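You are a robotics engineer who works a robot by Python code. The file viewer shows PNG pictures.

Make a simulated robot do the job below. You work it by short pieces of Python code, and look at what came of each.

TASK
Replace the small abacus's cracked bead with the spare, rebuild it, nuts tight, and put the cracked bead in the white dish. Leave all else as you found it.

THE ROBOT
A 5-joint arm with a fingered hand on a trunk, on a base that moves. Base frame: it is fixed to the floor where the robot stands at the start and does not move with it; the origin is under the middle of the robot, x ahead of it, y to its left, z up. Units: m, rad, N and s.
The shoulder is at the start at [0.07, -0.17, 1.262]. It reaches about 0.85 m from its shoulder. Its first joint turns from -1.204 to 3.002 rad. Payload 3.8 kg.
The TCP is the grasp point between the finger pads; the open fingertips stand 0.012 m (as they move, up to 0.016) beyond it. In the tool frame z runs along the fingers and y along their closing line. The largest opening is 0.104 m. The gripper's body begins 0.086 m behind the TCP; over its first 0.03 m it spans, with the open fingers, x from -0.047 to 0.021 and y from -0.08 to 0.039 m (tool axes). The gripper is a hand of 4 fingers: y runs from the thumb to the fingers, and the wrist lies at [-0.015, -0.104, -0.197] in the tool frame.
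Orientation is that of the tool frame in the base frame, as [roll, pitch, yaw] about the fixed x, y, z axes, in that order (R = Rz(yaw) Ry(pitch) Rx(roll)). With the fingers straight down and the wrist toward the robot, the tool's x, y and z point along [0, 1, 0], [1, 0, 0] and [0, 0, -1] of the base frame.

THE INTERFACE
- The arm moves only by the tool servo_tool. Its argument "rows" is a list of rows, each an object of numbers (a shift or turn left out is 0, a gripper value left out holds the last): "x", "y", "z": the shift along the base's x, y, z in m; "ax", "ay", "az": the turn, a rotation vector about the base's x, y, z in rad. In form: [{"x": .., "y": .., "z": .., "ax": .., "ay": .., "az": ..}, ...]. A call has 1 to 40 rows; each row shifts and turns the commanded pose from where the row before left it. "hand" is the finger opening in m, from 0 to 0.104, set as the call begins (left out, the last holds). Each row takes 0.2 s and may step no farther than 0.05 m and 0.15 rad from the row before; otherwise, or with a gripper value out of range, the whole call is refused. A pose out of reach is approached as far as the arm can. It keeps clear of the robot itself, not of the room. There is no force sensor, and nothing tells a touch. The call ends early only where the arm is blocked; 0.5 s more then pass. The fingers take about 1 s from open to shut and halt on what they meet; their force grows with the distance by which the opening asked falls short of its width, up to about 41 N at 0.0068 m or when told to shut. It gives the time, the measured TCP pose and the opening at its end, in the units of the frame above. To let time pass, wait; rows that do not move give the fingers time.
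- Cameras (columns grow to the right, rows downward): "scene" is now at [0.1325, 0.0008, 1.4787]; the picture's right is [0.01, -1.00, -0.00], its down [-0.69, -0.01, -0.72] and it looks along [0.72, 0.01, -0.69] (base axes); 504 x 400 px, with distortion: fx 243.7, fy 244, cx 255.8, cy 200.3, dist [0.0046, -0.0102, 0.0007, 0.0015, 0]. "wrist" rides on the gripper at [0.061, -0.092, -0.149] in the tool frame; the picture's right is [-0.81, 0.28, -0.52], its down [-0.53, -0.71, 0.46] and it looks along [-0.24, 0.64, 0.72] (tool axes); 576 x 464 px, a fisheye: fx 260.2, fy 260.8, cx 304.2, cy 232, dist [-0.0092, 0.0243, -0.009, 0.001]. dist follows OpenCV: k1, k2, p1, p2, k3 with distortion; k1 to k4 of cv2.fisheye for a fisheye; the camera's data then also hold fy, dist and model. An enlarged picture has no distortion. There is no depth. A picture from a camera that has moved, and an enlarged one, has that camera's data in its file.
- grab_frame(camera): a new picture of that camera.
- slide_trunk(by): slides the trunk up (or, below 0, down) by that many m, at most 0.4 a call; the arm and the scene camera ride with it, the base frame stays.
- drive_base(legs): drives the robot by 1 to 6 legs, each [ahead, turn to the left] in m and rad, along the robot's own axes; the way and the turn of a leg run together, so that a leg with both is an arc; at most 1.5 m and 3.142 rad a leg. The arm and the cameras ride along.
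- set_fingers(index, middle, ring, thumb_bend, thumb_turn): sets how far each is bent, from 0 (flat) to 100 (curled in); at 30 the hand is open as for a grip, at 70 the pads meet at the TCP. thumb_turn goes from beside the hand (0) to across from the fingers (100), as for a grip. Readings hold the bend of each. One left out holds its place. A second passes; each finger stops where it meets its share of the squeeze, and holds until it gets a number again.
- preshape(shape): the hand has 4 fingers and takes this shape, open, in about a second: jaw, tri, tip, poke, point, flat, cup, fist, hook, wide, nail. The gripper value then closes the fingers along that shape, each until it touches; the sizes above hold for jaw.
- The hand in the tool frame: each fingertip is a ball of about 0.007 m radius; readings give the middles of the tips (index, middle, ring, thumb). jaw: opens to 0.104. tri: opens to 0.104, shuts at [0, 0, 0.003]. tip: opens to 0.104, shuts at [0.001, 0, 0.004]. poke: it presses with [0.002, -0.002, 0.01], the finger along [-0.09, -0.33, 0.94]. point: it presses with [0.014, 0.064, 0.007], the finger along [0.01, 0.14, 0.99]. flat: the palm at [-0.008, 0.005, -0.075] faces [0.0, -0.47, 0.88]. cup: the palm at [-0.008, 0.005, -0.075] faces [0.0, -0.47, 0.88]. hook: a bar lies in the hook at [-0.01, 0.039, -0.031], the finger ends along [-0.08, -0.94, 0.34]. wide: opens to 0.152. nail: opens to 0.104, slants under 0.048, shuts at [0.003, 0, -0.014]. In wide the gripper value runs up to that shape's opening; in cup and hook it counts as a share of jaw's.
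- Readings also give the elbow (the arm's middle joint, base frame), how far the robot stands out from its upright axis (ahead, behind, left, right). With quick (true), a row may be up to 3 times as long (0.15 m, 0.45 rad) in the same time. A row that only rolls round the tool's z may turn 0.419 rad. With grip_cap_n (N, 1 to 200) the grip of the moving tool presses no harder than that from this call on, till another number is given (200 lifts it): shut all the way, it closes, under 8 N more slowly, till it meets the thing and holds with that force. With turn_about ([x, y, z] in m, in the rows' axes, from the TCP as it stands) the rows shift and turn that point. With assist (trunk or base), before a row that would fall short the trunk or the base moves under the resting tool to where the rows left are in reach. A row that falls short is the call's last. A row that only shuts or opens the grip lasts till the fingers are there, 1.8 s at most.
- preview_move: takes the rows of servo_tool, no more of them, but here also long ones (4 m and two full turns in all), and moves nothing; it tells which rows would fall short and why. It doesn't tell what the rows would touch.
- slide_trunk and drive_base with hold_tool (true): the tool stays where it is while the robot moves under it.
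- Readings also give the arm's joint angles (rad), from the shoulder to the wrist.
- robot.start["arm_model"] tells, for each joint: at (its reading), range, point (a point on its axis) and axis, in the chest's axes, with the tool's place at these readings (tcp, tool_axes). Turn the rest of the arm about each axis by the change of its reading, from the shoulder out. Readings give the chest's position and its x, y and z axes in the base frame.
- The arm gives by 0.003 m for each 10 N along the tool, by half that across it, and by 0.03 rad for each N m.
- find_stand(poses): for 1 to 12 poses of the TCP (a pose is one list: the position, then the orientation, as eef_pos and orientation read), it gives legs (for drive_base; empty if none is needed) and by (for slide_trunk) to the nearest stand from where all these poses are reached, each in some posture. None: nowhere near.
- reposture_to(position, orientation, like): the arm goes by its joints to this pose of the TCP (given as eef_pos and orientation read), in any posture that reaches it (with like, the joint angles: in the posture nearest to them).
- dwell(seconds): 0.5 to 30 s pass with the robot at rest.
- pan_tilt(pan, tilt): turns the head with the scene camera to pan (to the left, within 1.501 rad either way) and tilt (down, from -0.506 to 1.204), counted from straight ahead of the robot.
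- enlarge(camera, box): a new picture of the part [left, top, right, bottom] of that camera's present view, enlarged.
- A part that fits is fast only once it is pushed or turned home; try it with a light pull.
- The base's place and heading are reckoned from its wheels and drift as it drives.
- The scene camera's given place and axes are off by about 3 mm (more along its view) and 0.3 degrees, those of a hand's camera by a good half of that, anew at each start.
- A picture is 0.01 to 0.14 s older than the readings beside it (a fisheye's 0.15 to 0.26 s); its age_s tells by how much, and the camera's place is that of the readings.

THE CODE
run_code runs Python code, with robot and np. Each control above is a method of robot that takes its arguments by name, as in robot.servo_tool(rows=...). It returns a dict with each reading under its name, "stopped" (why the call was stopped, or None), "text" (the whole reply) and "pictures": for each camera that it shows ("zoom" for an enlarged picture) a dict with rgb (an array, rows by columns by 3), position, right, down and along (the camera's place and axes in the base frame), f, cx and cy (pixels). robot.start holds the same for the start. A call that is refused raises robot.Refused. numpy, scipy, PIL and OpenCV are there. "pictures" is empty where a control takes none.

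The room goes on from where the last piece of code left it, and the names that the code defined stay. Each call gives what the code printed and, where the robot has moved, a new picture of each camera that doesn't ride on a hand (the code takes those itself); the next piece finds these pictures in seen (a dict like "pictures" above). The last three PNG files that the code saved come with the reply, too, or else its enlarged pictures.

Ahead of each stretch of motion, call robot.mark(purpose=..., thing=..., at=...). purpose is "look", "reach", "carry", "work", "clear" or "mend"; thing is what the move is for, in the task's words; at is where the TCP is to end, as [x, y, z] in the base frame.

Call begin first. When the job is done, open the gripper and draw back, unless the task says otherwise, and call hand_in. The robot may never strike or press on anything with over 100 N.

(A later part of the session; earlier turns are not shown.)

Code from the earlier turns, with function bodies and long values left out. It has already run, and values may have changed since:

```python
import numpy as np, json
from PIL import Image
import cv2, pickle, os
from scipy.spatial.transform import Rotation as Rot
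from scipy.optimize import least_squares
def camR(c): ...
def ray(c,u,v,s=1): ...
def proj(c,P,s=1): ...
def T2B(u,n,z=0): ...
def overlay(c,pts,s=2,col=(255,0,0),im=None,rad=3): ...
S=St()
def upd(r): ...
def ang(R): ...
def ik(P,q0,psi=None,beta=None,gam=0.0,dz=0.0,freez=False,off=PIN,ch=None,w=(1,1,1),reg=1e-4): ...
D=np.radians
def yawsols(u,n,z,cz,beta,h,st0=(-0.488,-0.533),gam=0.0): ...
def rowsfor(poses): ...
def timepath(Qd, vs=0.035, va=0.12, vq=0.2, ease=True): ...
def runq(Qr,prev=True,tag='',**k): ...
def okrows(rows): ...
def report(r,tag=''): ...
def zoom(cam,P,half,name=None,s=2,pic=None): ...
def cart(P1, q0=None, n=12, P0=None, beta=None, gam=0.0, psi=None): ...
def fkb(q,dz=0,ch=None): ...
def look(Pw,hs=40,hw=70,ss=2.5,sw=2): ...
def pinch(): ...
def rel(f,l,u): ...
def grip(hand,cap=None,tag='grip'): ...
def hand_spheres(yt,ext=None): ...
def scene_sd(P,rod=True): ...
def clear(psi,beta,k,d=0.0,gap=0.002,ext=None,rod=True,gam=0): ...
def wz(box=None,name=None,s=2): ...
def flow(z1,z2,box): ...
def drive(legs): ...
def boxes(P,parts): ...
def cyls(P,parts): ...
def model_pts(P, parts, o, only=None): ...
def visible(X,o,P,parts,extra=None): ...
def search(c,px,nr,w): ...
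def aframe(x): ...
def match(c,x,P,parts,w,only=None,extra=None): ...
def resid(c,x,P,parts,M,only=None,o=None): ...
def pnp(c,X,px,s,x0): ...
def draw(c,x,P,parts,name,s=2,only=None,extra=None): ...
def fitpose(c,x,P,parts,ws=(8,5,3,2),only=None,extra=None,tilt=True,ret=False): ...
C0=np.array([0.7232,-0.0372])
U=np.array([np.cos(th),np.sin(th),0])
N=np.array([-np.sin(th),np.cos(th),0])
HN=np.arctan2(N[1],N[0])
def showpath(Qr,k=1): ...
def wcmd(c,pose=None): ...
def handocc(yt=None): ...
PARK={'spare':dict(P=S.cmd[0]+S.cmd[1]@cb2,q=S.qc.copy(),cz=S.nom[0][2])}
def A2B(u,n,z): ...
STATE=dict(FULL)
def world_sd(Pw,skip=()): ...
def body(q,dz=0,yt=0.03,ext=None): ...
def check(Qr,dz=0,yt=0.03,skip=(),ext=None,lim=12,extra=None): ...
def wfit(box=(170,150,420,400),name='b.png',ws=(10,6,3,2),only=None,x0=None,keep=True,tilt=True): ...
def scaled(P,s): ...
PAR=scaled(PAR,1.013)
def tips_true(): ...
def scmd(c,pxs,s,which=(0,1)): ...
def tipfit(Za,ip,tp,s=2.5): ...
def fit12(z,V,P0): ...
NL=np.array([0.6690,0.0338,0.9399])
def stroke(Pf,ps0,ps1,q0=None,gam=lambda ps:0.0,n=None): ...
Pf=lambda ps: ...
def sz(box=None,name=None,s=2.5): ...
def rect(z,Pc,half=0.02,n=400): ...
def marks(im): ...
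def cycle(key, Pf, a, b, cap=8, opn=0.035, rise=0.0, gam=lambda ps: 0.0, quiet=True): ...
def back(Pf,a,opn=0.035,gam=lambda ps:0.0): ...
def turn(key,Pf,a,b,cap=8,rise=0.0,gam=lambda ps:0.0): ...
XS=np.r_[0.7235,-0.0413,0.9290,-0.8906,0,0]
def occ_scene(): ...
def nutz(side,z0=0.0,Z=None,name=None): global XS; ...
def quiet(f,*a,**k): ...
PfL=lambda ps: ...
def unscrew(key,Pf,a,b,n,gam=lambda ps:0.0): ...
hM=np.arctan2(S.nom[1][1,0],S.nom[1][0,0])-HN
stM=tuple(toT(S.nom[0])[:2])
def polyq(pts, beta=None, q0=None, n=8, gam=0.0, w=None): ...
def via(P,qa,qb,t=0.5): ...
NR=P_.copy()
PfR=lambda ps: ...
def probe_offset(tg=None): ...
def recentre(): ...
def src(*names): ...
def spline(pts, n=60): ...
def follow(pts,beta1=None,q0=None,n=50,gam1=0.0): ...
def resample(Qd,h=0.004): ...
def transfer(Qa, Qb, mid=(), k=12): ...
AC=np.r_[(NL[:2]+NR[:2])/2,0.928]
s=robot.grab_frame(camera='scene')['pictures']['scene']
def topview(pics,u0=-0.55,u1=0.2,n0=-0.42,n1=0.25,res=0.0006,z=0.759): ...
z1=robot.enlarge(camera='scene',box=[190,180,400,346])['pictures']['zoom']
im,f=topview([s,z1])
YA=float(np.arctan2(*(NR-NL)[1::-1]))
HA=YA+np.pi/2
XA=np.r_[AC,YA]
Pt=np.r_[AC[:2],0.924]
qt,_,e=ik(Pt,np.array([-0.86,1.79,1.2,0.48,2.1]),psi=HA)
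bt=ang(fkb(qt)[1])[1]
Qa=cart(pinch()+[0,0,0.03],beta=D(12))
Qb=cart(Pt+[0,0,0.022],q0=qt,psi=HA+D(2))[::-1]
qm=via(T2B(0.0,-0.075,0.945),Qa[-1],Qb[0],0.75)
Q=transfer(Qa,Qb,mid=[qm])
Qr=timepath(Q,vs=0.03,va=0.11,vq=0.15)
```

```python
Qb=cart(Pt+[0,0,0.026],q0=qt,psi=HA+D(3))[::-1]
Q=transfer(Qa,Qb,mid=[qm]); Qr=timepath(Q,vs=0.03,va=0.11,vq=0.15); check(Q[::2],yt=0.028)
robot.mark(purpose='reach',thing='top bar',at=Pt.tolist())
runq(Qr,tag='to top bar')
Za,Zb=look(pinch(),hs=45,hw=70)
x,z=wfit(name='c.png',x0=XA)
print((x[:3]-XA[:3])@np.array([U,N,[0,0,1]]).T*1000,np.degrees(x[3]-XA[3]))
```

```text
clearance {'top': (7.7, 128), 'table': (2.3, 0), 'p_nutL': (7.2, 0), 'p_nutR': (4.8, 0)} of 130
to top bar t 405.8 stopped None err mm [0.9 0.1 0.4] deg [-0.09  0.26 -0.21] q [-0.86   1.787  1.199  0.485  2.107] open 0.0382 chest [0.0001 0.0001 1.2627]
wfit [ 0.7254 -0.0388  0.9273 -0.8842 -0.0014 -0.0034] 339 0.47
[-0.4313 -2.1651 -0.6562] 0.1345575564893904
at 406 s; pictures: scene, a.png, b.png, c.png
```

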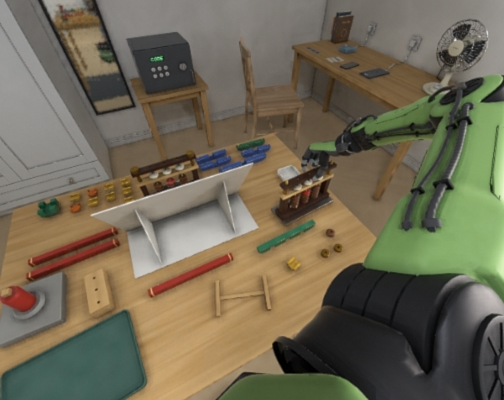

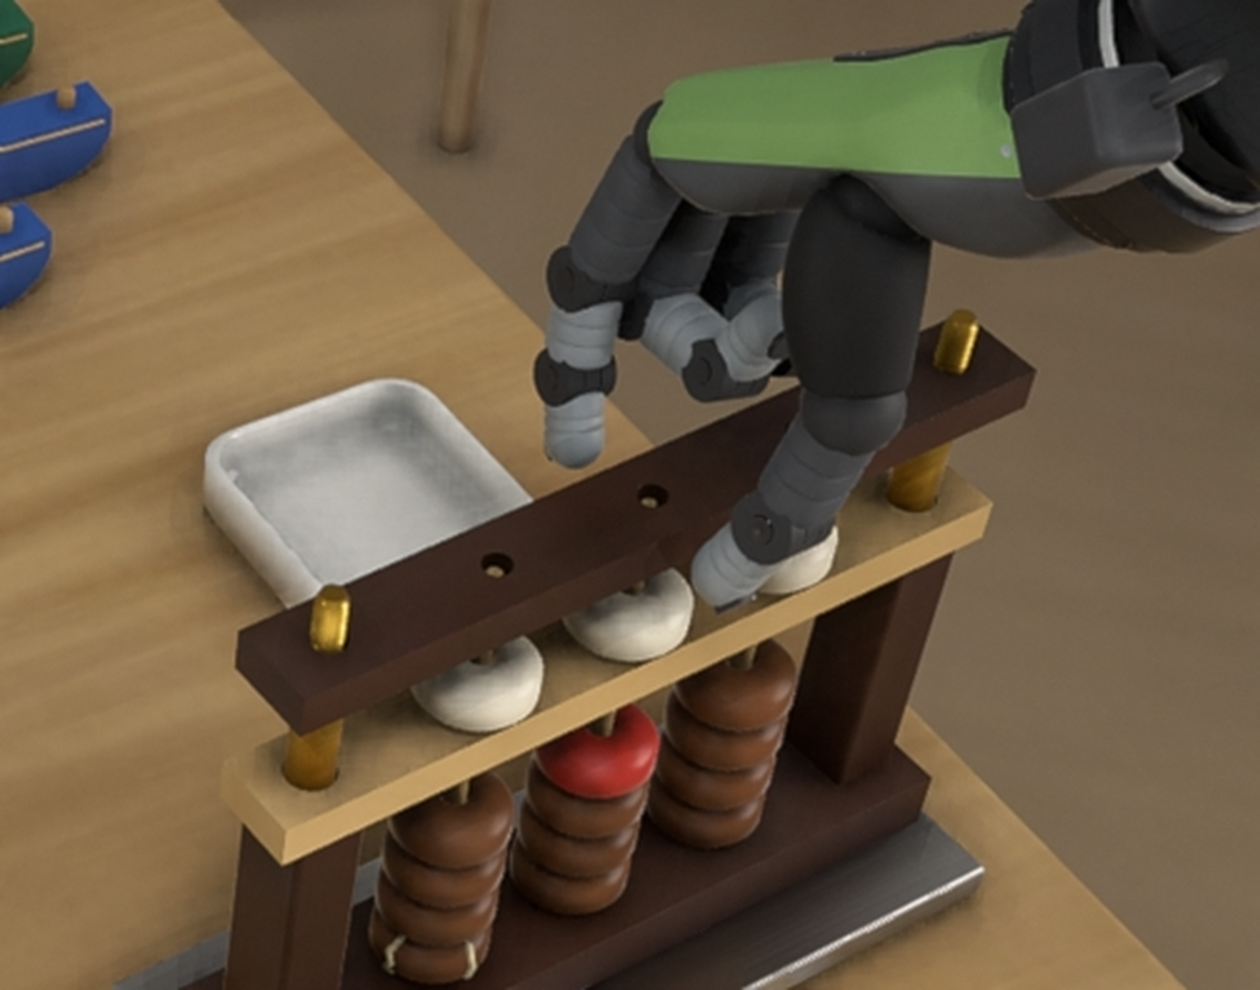

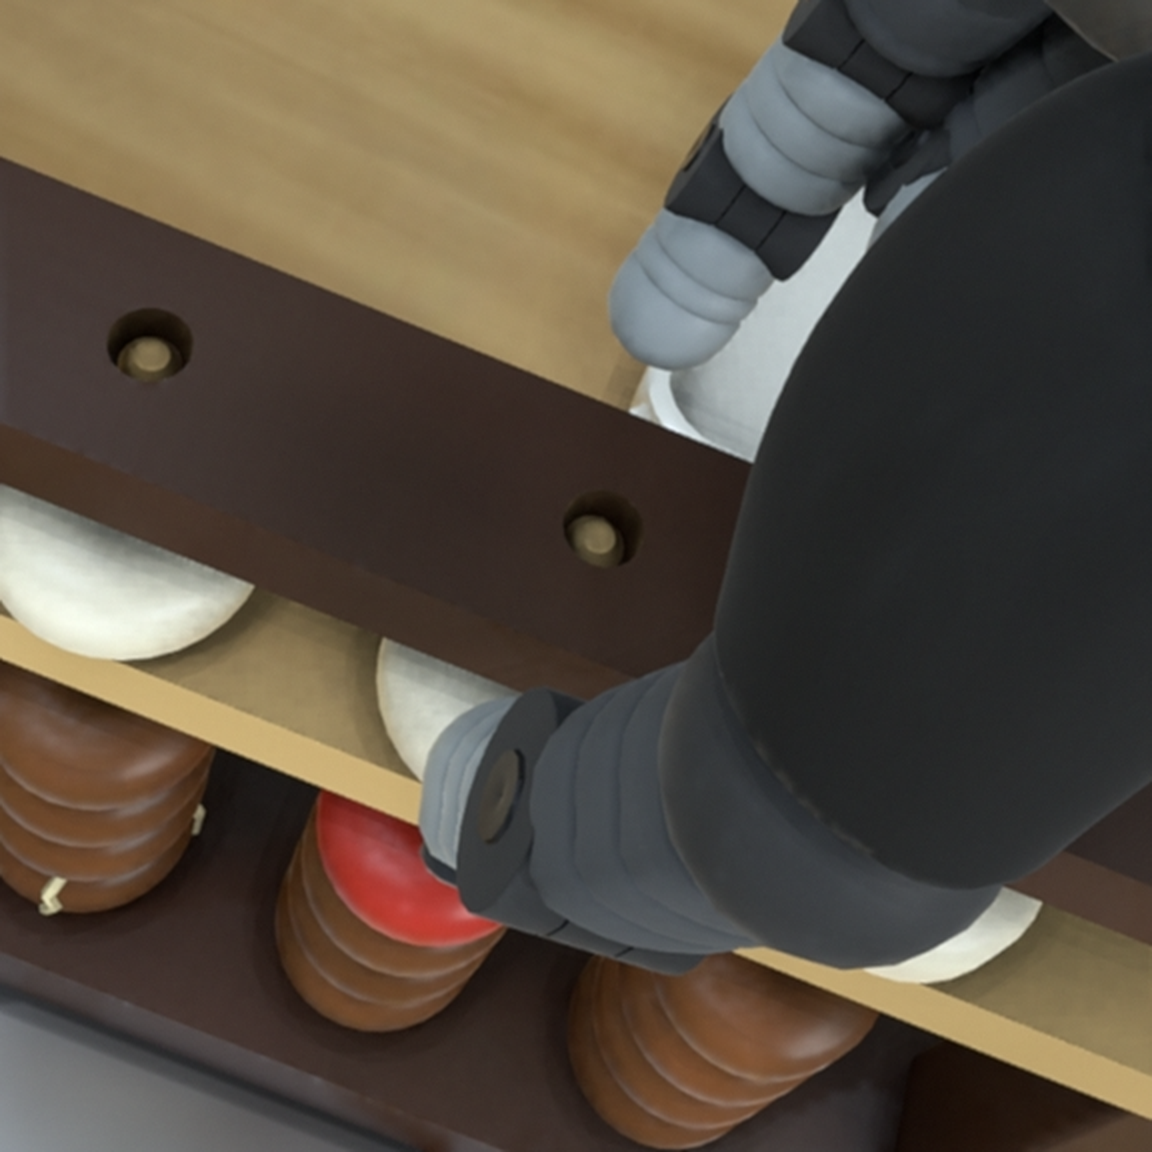

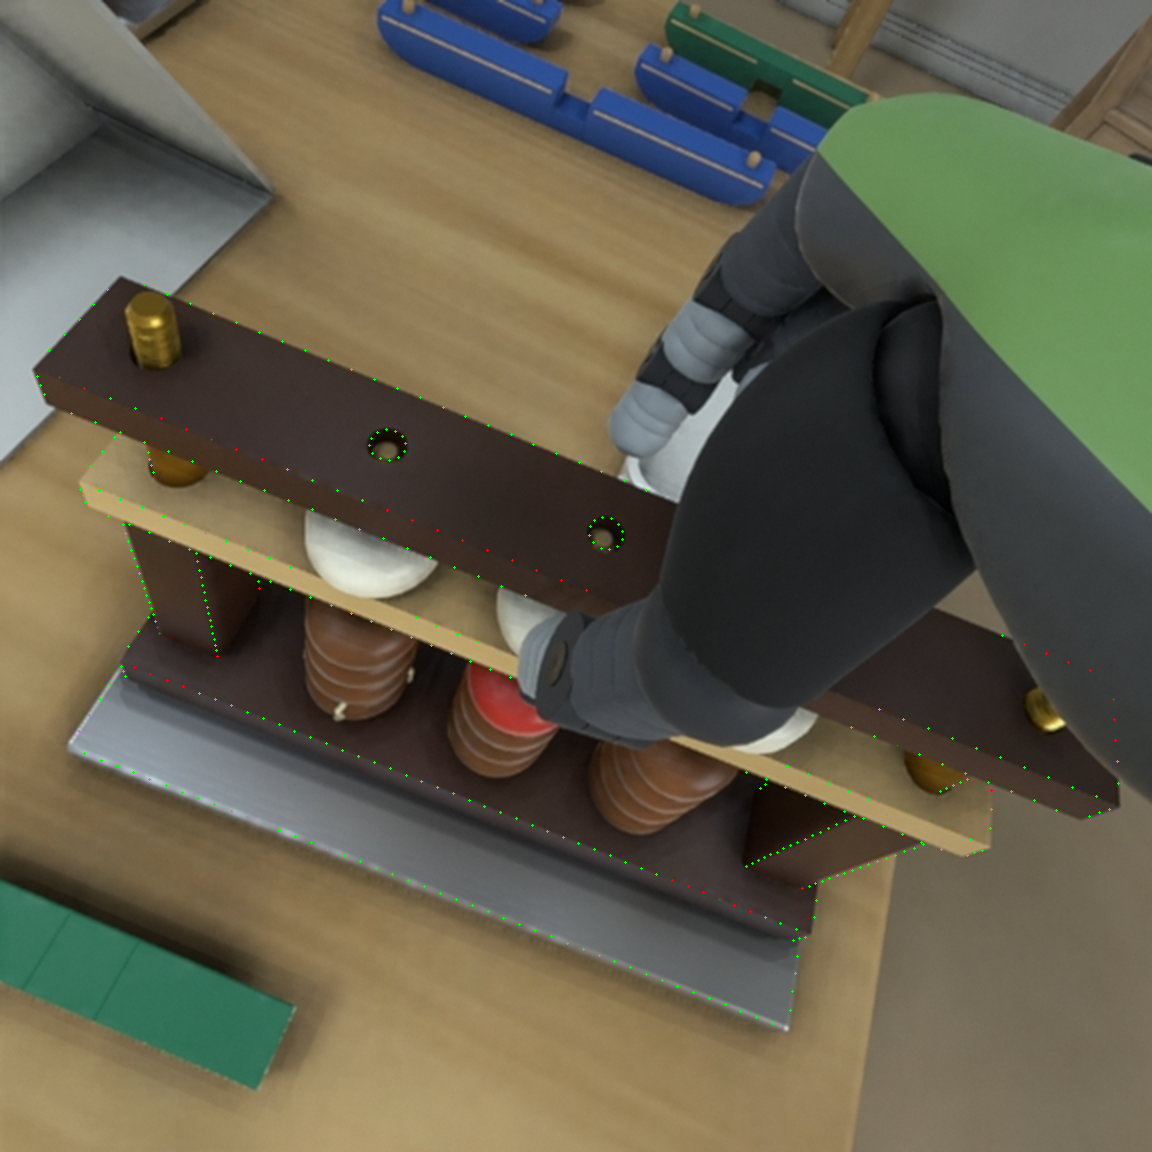

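```python
tp=tipfit(Za,[(575,436),(546,436),(552,456),(575,467),(597,456),(604,436)],[(724,572),(694,570),(697,585),(708,598),(702,553)]); print(tp)
Zs=scmd(Za,tp,2.5); Zw=wcmd(Zb)
def tri2(c1,p1,s1,c2,p2,s2):
    o1,d1=ray(c1,*p1,s1); o2,d2=ray(c2,*p2,s2)
    t=np.linalg.lstsq(np.c_[d1,-d2],o2-o1,rcond=None)[0]; a,b=o1+t[0]*d1,o2+t[1]*d2
    return (a+b)/2,np.linalg.norm(a-b)
UA=np.array([np.cos(YA),np.sin(YA),0]); NA=np.array([-np.sin(YA),np.cos(YA),0]); MA=np.array([UA,NA,[0,0,1.]])
for ps,pw in (((652,496),(603,529)),((496,565),(150,345))):
    P,g=tri2(Zs,ps,2.5,Zw,pw,2); print((MA@(P-AC)*1000).round(1),round(g*1000,2))
```

```text
[[574.396  438.9766]
 [724.8177 572.3642]]
tip resid px [[0.7, 0.2], [-0.7, -0.2]] shift 5.53 2.1
[-0.3 -1.5 -1. ] 1.55
[-46.4  -1.5  -1. ] 1.87
at 406 s; pictures: none, as the robot has not moved
```

```python
def trunk(by):
    r=upd(robot.slide_trunk(by=float(by)))
    S.nom=(S.nom[0]+[0,0,by],S.nom[1]); S.cmd=(S.cmd[0]+[0,0,by],S.cmd[1]); report(r,'trunk'); return r
def cz(): return S.nom[0][2]
Pt=np.r_[AC[:2],0.9232]-0.0013*NA
q,_,e=ik(Pt,S.qc,psi=HA); qt=q.copy(); bt=ang(fkb(q)[1])[1]
runq([q,q],tag='close',hand=0.0,grip_cap_n=7); grip(0.0,7)
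REF={}
WBIG=[170,150,420,400]
REF['top0']=(wz(WBIG),wz([255,235,355,335]),S.cmd,S.qc.copy(),cz(),S.tips.copy())
x,z=wfit(name=None,x0=XA); print((MA@(x[:3]-XA[:3])*1000).round(2),np.degrees(x[3]-XA[3]))
robot.mark(purpose='carry',thing='top bar',at=T2B(-0.01,-0.285,0.768).tolist())
r=trunk(0.008); print(r['text'])
Za,Zb=look(pinch(),hs=45,hw=125)
```

```text
close t 406.7 stopped None err mm [ 1.8  0.4 -0.1] deg [-0.11  0.03 -0.15] q [-0.859  1.784  1.201  0.485  2.103] open 0.0171 chest [0.0003 0.0001 1.2626]
grip t 407.4 stopped None err mm [ 1.9  0.4 -0.4] deg [-0.11  0.03 -0.15] q [-0.859  1.784  1.203  0.483  2.103] open 0.0196 chest [ 0.0005 -0.      1.2626]
[[0.0014, 0.0175, 0.0046], [-0.0001, -0.0189, 0.003]] [61.0, 97.0, 98.0, 61.0, 100.0]
wfit [ 0.7252 -0.0388  0.93   -0.8816 -0.0023  0.0027] 345 0.45
[-0.53 -2.29  2.03] 0.2828920495748027
trunk t 408.1 stopped None err mm [1.4 1.1 1.6] deg [-0.02  0.1  -0.15] q [-0.857  1.785  1.199  0.489  2.103] open 0.0196 chest [0.0009 0.     1.2699]
time: 408.1
eef_pos: [0.7289, -0.038, 0.9361]
orientation: [-3.14, -0.287, 2.252]
opening: 0.0196
shape: tip
bend: [61.0, 100.0, 100.0, 61.0, 100.0]
fingertips: [[0.0014, 0.0175, 0.0046], [-0.0079, -0.0022, -0.0583], [-0.0248, -0.005, -0.0651], [-0.0001, -0.0189, 0.003]]
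joint angles: [-0.857, 1.785, 0.0, 1.199, 0.0, 0.489, 2.103]
elbow: [0.4727, -0.2133, 1.2943]
trunk travel left (down, up): [-0.722, 0.218]
robot x, y, heading: [-0.0001, 0.0026, 0.866]
stands out: [0.488, 0.272, 0.309, 0.678]
chest position: [0.0009, 0.0, 1.2699]
chest axes: [[0.6505, 0.7595, 0.0], [-0.7595, 0.6505, 0.0001], [0.0001, -0.0001, 1.0]]
head pan, tilt: [-0.721, 0.85]
at 408 s; pictures: scene, a.png, b.png
```

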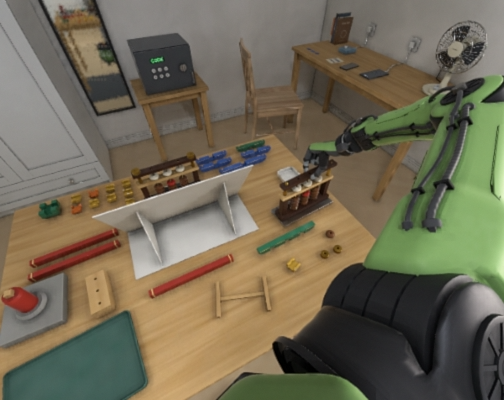

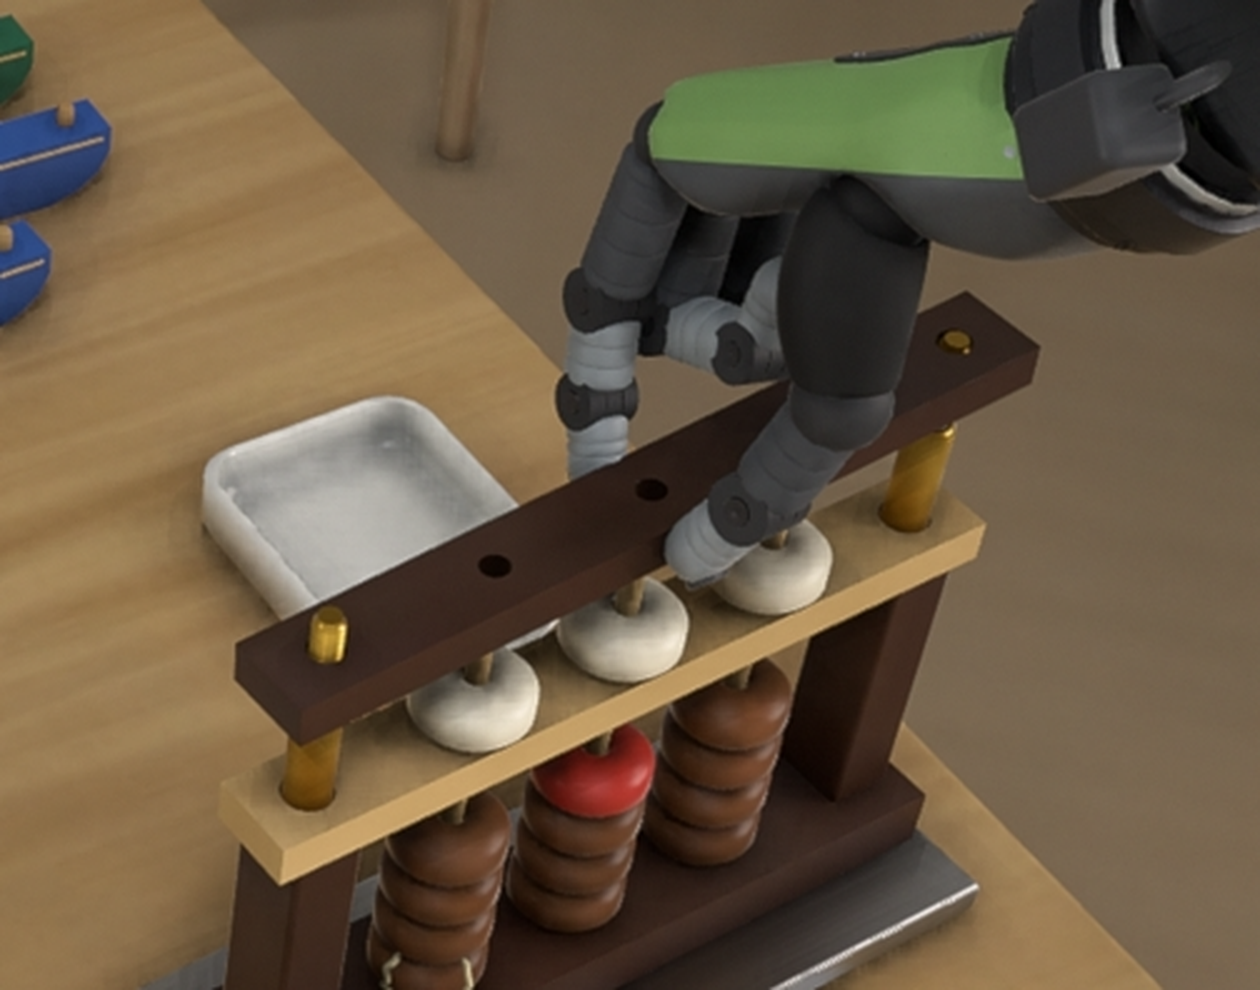

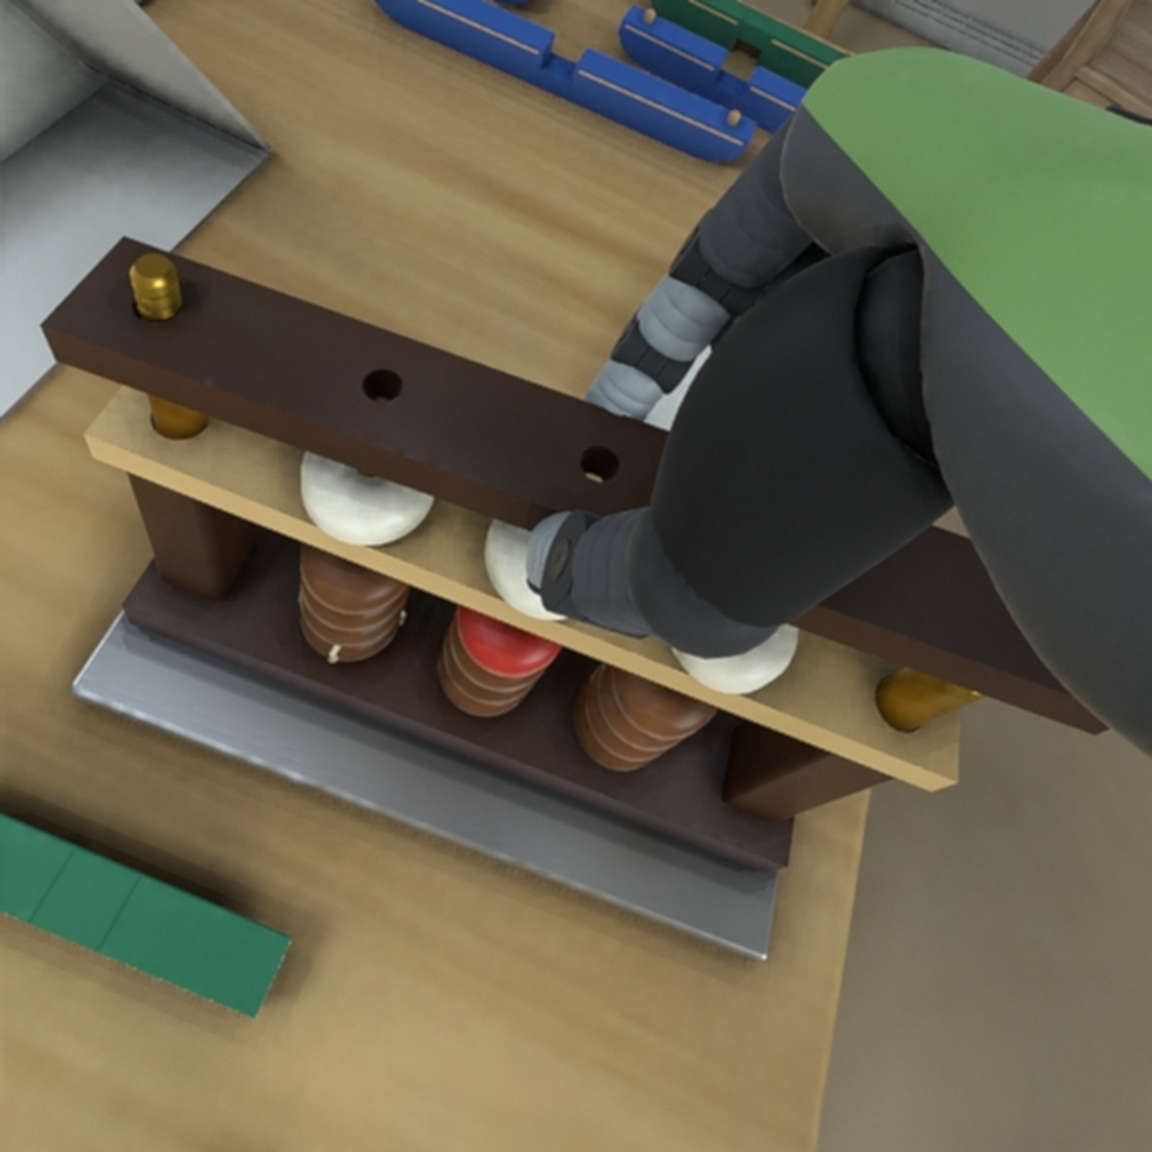

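```python
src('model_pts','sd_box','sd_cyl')
def toframe(c,x):
    t,R=aframe(x); c=dict(c); M=camR(c)@R; c['position']=R.T@(np.array(c['position'])-t); c['right'],c['down'],c['along']=M; return c
def bframe(y): return np.array(y[:3]),Rot.from_euler('xyz',[y[4],y[5],y[3]]).as_matrix()   # u,n,z of top face centre, yaw, roll, pitch
def bar_pts(o,th,rst=None):
    h=np.array([PAR['L'],PAR['W'],th/2]); c=np.array([0,0,-th/2]); X=[];T=[]
    for ax in range(3):
        a,b=[k for k in range(3) if k!=ax]
        for sa in (-1,1):
            for sb in (-1,1):
                if sa*(o[a]-c[a])<h[a] and sb*(o[b]-c[b])<h[b]: continue
                for t in np.linspace(-0.9,0.9,(44,9,4)[ax])*(1 if ax==0 else 0.85):
                    p=c.copy(); p[ax]+=t*h[ax]; p[a]+=sa*h[a]; p[b]+=sb*h[b]; X.append(p); T.append(np.eye(3)[ax])
    for u,r in [(k*PAR['ur'],PAR['rh']) for k in (-1,0,1)]+([(k*PAR['us'],rst) for k in (-1,1)] if rst else []):
        for a in np.linspace(0,2*np.pi,12,endpoint=False): X.append([u+r*np.cos(a),r*np.sin(a),0]); T.append([-np.sin(a),np.cos(a),0])
    return np.array(X),np.array(T)
def occl(X,o,sph):
    d=o-X; L=np.linalg.norm(d,axis=1); d/=L[:,None]; ok=np.ones(len(X),bool)
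    for s_ in sph:
        v=s_[:3]-X; t=(v*d).sum(1); ok&=~((np.linalg.norm(v-t[:,None]*d,axis=1)<s_[3]+0.002)&(t>-s_[3])&(t<L-0.03))
    return ok
def barspheres(y,th):
    t,R=bframe(y); X=np.array([[u,n,-th/2] for u in np.linspace(-0.104,0.104,27) for n in (-0.007,0.007)]); return np.c_[t+X@R.T,np.full(len(X),0.0075)]
def barfit(cams,y,th,sph,ws=(10,6,3,2),rst=None,name=None,prior=None):
    y=np.array(y,float); y0=y.copy()
    for w in ws:
        Ms=[]
        for c in cams:
            t,R=bframe(y); X,T=bar_pts(R.T@(c['position']-t),th,rst); Xw=t+X@R.T
            vis=occl(Xw,c['position'],sph); px=proj(c,Xw); tg=proj(c,Xw+1e-4*T@R.T)-px; tg/=np.linalg.norm(tg,axis=1,keepdims=True); nr=np.c_[-tg[:,1],tg[:,0]]
            m,ok=search(c,np.nan_to_num(px),np.nan_to_num(nr),w); k=vis&ok; Ms.append((c,X[k],m[k],nr[k],X[vis],ok[vis]))
        def f(z):
            t,R=bframe(z); return np.concatenate([((proj(c,t+X@R.T)-m)*nr).sum(1) for c,X,m,nr,_,_ in Ms]+[(z-y0)/(np.array([.01,.01,.01,.2,.05,.2]) if prior is None else prior)])
        s_=least_squares(f,y,x_scale=0.001,loss='soft_l1',f_scale=0.5); y=s_.x
    if name:
        for (c,_,_,_,X,ok),nm,sc in zip(Ms,name,(2,2.5)):
            t,R=bframe(y); im=overlay(c,t+X[ok]@R.T,sc,(0,255,0),rad=1)
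            if (~ok).any(): im=overlay(c,t+X[~ok]@R.T,sc,(255,0,0),im=im,rad=1)
            Image.fromarray(im).save(nm)
    print('bar mm',(y[:3]*1000).round(1),'yaw,roll,pitch deg',np.degrees(y[3:]).round(2),[len(m[1]) for m in Ms],round(float(np.median(np.abs(s_.fun))),2))
    return y
def inframe(sph,x):
    t,R=aframe(x); return np.c_[(sph[:,:3]-t)@R,sph[:,3]]
def outframe(sph,x):
    t,R=aframe(x); return np.c_[t+sph[:,:3]@R.T,sph[:,3]]
def regcams(held=None,wbox=(165,150,425,410),half=48,ctr=None,names=(None,None)):
    # pictures of both cameras, each put into the abacus's own frame
    global XS,XW
    Zw=wcmd(wz(list(wbox))); Zs=zoom('scene',A2B(0,0,-0.05) if ctr is None else ctr,half)
    ho=handocc(); hA=inframe(ho,XW); hA2=hA.copy(); hA2[:,3]+=0.003
    ex=hA if held is None else np.r_[hA,held]; ex2=hA2 if held is None else np.r_[hA2,held]
    xw,n1,m1=fitpose(Zw,XW,PAR,STATE,(10,6,3,2),extra=outframe(ex,XW),ret=True); xs,n2,m2=fitpose(Zs,XS,PAR,STATE,(8,5,3,2),extra=outframe(ex2,XS),ret=True)
    XW,XS=xw,xs
    print('abacus by wrist',(MA@(xw[:3]-AC)*1000).round(1),np.degrees([xw[3]-YA,xw[4],xw[5]]).round(2),n1,round(m1,2),'| scene',(MA@(xs[:3]-AC)*1000).round(1),np.degrees([xs[3]-YA,xs[4],xs[5]]).round(2),n2,round(m2,2))
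    if names[0]: draw(Zw,xw,PAR,STATE,names[0],2,extra=outframe(ex,XW))
    if names[1]: draw(Zs,xs,PAR,STATE,names[1],2.5,extra=outframe(ex2,XS))
    return toframe(Zw,xw),toframe(Zs,xs),inframe(ho,xw)
XW=np.r_[AC-0.002*NA,YA,0,0]
del STATE['top']
y=np.array([0,0,0.0085,0,0,-0.052])
cw,cs,hA=regcams(barspheres(y,PAR['tt']))
y=barfit([cw,cs],y,PAR['tt'],hA,name=('b.png','a.png'))
```

```text
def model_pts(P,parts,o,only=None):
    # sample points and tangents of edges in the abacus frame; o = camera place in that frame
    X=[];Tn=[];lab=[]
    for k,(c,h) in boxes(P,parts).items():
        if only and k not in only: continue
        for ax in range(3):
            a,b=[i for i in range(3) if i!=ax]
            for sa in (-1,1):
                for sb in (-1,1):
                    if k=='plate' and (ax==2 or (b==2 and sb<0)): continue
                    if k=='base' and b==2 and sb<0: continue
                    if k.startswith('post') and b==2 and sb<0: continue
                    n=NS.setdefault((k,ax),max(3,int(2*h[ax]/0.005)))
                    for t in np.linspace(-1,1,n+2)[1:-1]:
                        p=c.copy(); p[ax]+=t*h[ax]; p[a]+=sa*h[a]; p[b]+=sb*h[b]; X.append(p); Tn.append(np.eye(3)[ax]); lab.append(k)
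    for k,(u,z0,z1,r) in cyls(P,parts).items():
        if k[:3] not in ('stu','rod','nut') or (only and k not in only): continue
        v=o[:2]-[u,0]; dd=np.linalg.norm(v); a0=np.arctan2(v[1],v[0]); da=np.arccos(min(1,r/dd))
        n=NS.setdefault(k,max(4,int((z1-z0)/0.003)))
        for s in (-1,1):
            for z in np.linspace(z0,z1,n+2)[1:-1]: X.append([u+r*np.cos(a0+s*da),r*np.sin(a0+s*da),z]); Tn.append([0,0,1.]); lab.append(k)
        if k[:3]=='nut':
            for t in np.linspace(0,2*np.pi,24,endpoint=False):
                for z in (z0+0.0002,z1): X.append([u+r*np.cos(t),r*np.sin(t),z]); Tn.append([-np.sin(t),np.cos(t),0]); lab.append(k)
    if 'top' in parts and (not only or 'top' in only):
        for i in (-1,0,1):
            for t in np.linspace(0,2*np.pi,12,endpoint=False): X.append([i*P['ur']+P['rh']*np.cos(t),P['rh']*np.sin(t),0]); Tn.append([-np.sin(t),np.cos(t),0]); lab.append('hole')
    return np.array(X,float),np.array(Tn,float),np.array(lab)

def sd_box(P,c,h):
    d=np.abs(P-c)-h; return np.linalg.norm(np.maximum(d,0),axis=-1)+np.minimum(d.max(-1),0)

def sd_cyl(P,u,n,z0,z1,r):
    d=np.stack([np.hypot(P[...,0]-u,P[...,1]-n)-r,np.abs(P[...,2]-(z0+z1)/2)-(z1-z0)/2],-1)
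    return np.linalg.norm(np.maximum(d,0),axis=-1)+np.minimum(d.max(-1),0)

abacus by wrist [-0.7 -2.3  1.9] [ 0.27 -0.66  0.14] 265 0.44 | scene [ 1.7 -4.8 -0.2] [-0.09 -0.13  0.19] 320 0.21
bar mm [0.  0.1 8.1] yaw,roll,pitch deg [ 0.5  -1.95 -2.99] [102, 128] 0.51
at 408 s; pictures: b.png, a.png
```

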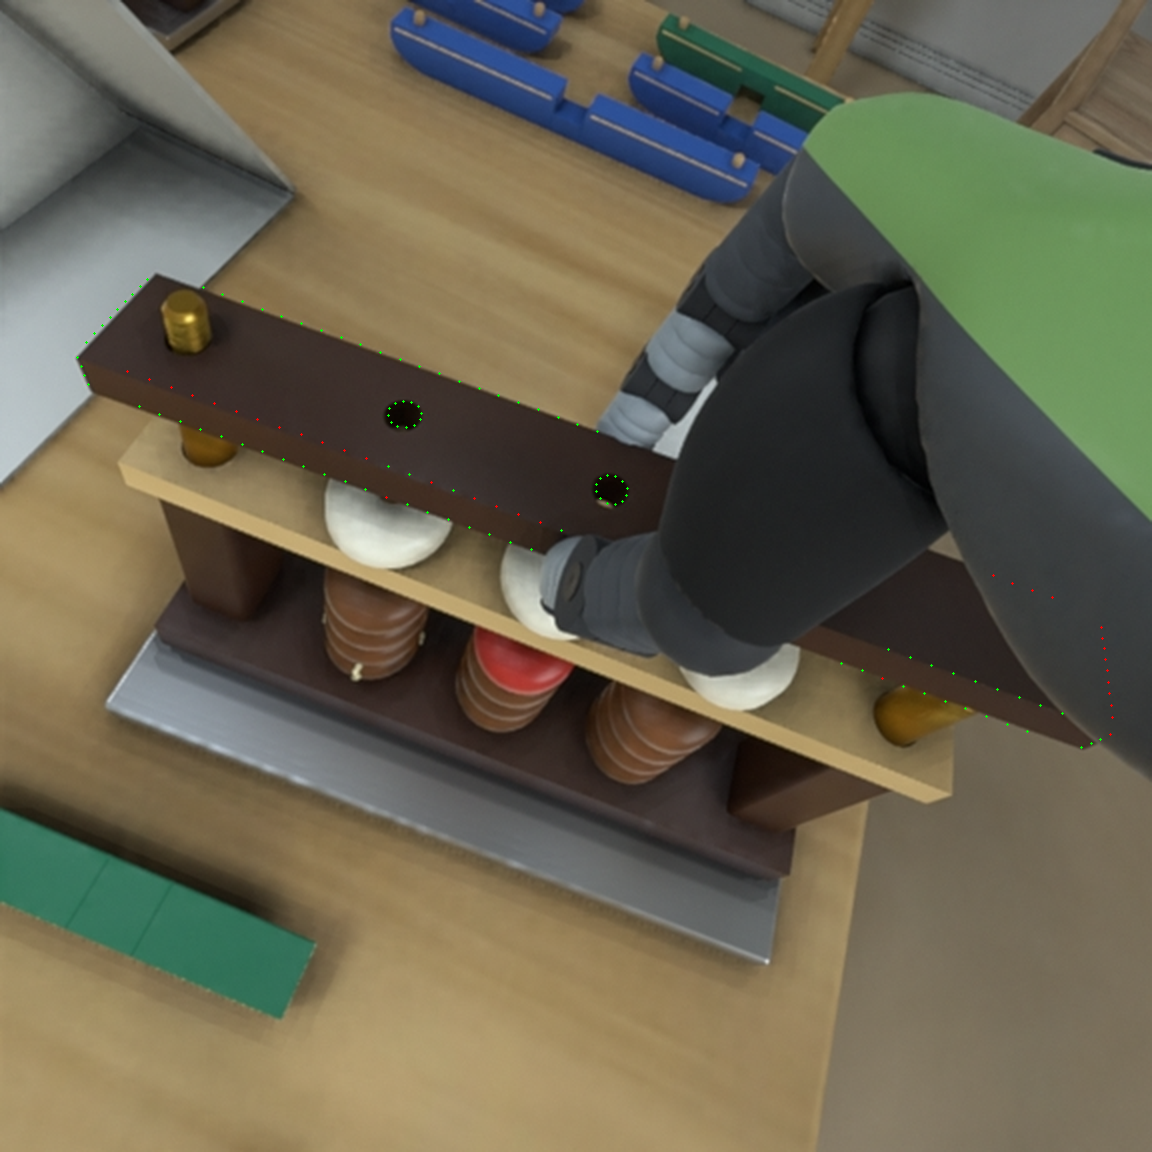

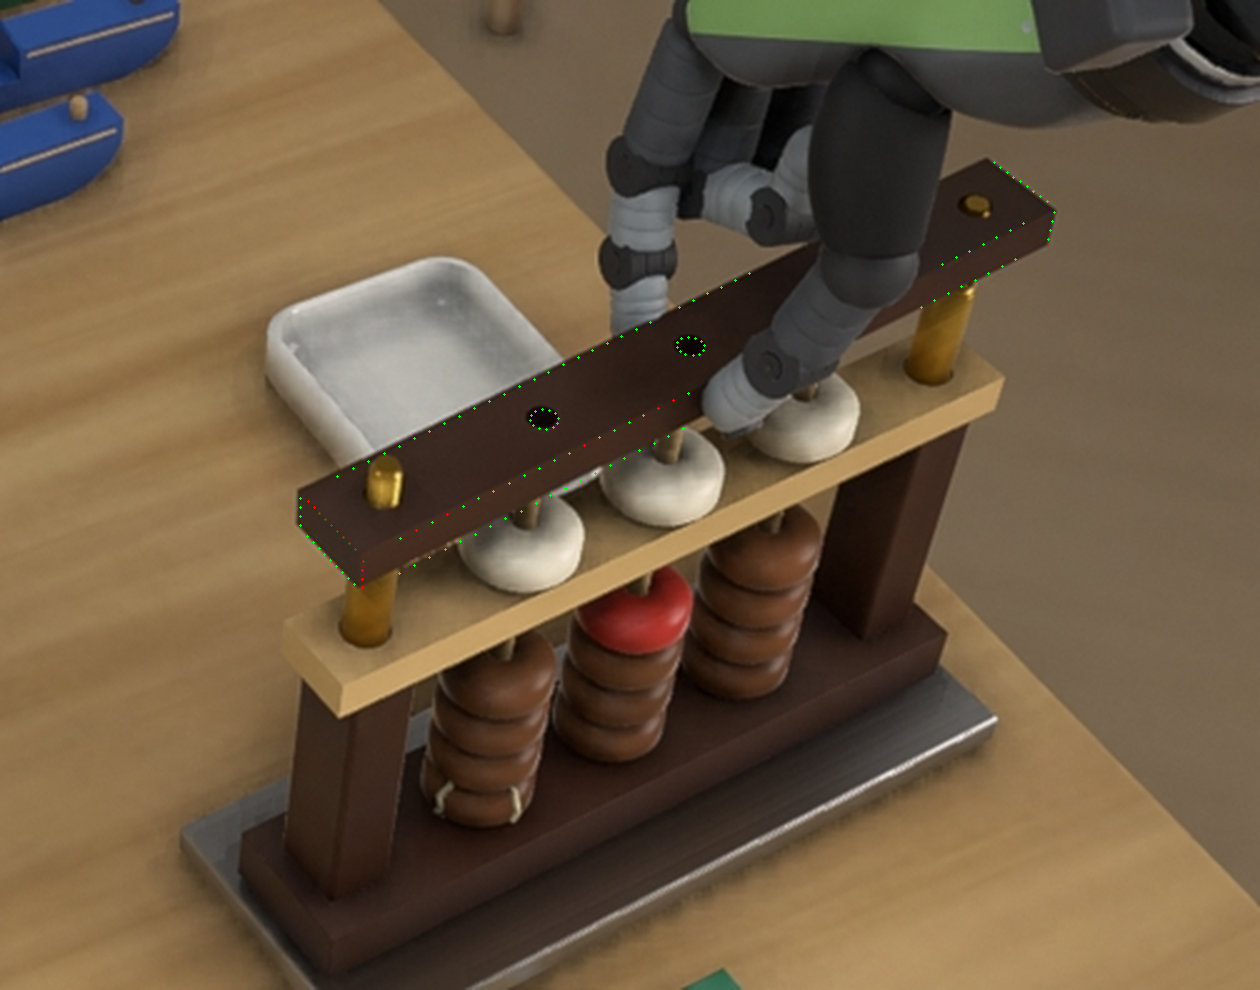

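```python
grip(0.0,15)
Q=cart(pinch()+[0,0,0.011],psi=HA); showpath(Q,6)
runq(timepath(Q,vs=0.005),tag='lift')
y=np.array([0,0,0.019,0,0,-0.015])
cw,cs,hA=regcams(barspheres(y,PAR['tt']))
y=barfit([cw,cs],y,PAR['tt'],hA,ws=(16,10,6,3,2),name=('b.png','a.png'))
```

```text
grip t 408.8 stopped None err mm [1.3 0.6 1.3] deg [-0.04  0.22 -0.12] q [-0.859  1.785  1.199  0.489  2.105] open 0.0189 chest [ 0.0013 -0.0003  1.2697]
[[0.0, 0.0161, 0.0037], [-0.0001, -0.0189, 0.003]] [62.0, 100.0, 100.0, 62.0, 100.0]
[0.003 0.002 0.931] [ 0. 16.  0.] [-0.86  1.78  1.2   0.49  2.1 ]
[0.003 0.002 0.937] [ 0. 18.  0.] [-0.85  1.78  1.18  0.53  2.11]
[0.003 0.002 0.942] [ 0. 19.  0.] [-0.84  1.77  1.17  0.56  2.12]
[0.003 0.002 0.942] [ 0. 19.  0.] [-0.84  1.77  1.17  0.56  2.12]
lift t 409.8 stopped None err mm [ 2.5  2.4 -0.5] deg [-0.27 -0.11 -0.03] q [-0.84   1.777  1.166  0.557  2.124] open 0.0191 chest [0.0013 0.     1.2697]
abacus by wrist [-0.2 -2.1  4.7] [ 0.18 -0.85  0.89] 282 0.46 | scene [ 1.8 -4.2 -0.7] [-0.16 -0.25  0.12] 356 0.23
bar mm [ 1.3 -7.  20.2] yaw,roll,pitch deg [ 0.05 34.09  2.38] [65, 117] 0.72
at 410 s; pictures: scene, b.png, a.png
```

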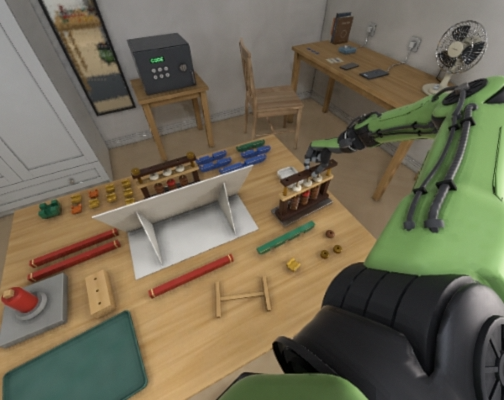

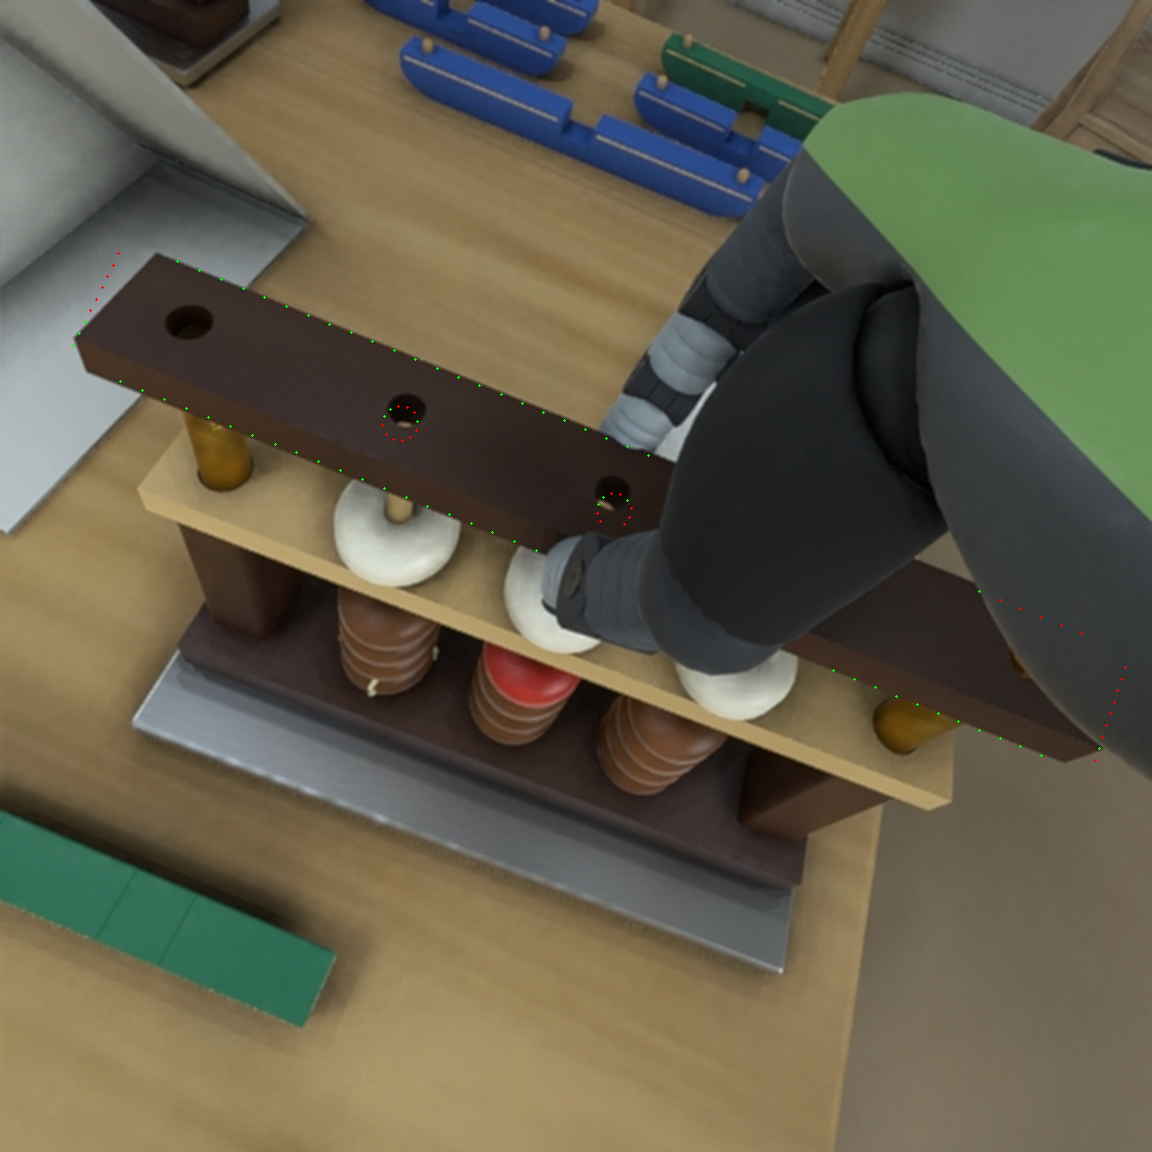

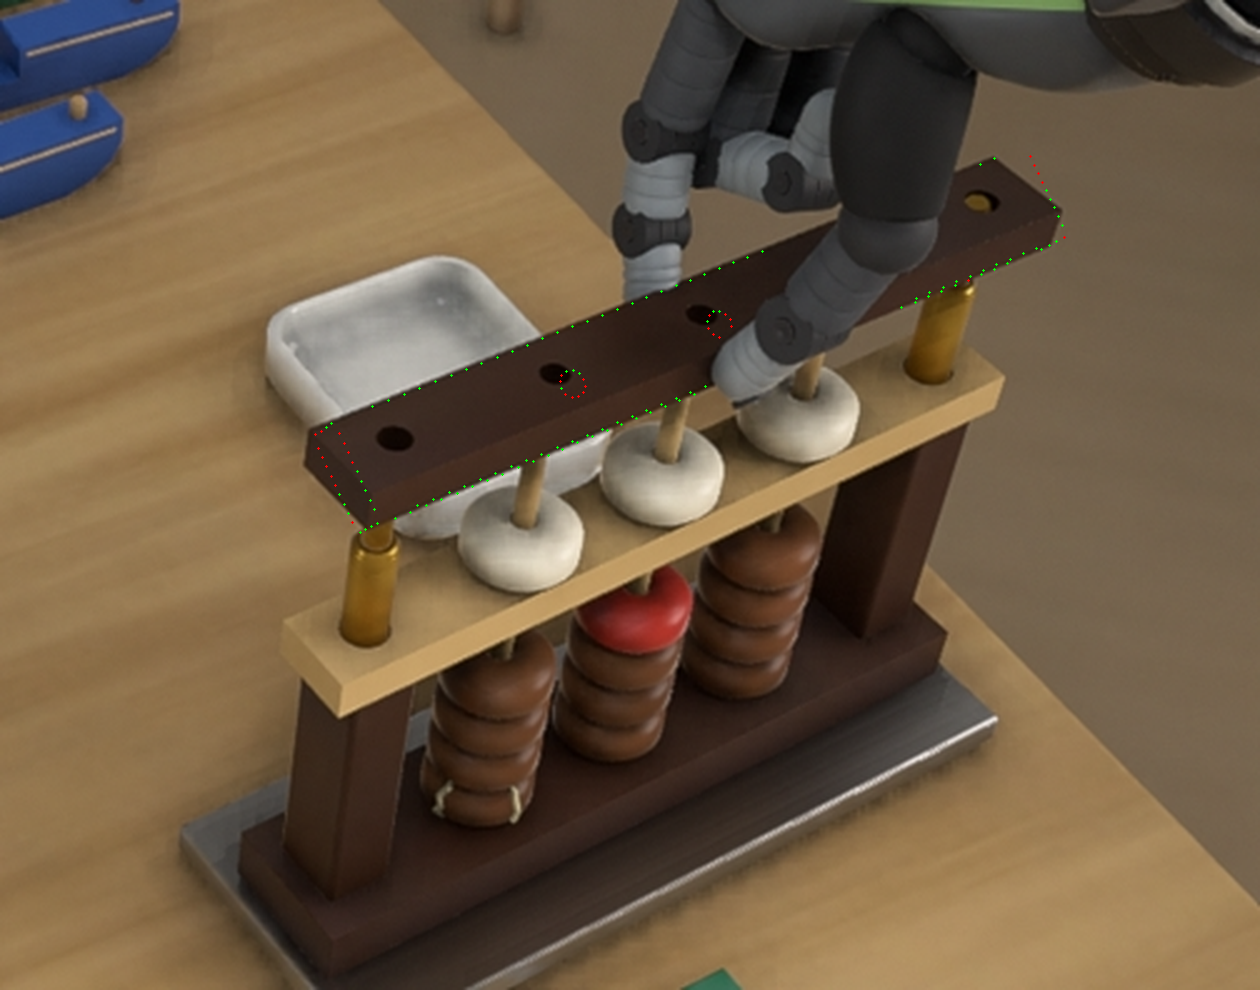

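```python
y=np.array([0,0,0.019,0,0,0.042])
XW=np.r_[AC-0.002*NA,YA,0,0]
cw,cs,hA=regcams(barspheres(y,PAR['tt']),names=('c.png',None))
y=barfit([cw,cs],y,PAR['tt'],hA,ws=(5,3,2),name=('b.png','a.png'),rst=0.0047,prior=np.array([.01,.01,.01,.2,.005,.2]))
y1=barfit([cs],y,PAR['tt'],hA,ws=(3,2),rst=0.0047,prior=np.array([.01,.01,.01,.2,.005,.2]))
```

```text
abacus by wrist [-0.4 -2.   4.6] [ 0.15 -0.88  0.78] 280 0.44 | scene [ 1.8 -4.2 -0.8] [-0.17 -0.26  0.11] 362 0.23
bar mm [ 0.4 -1.8 19.5] yaw,roll,pitch deg [ 0.07 -0.27  2.53] [76, 161] 0.29
bar mm [ 2.4  0.5 17. ] yaw,roll,pitch deg [-0.17 -0.33  2.2 ] [158] 0.08
at 410 s; pictures: c.png, b.png, a.png
```

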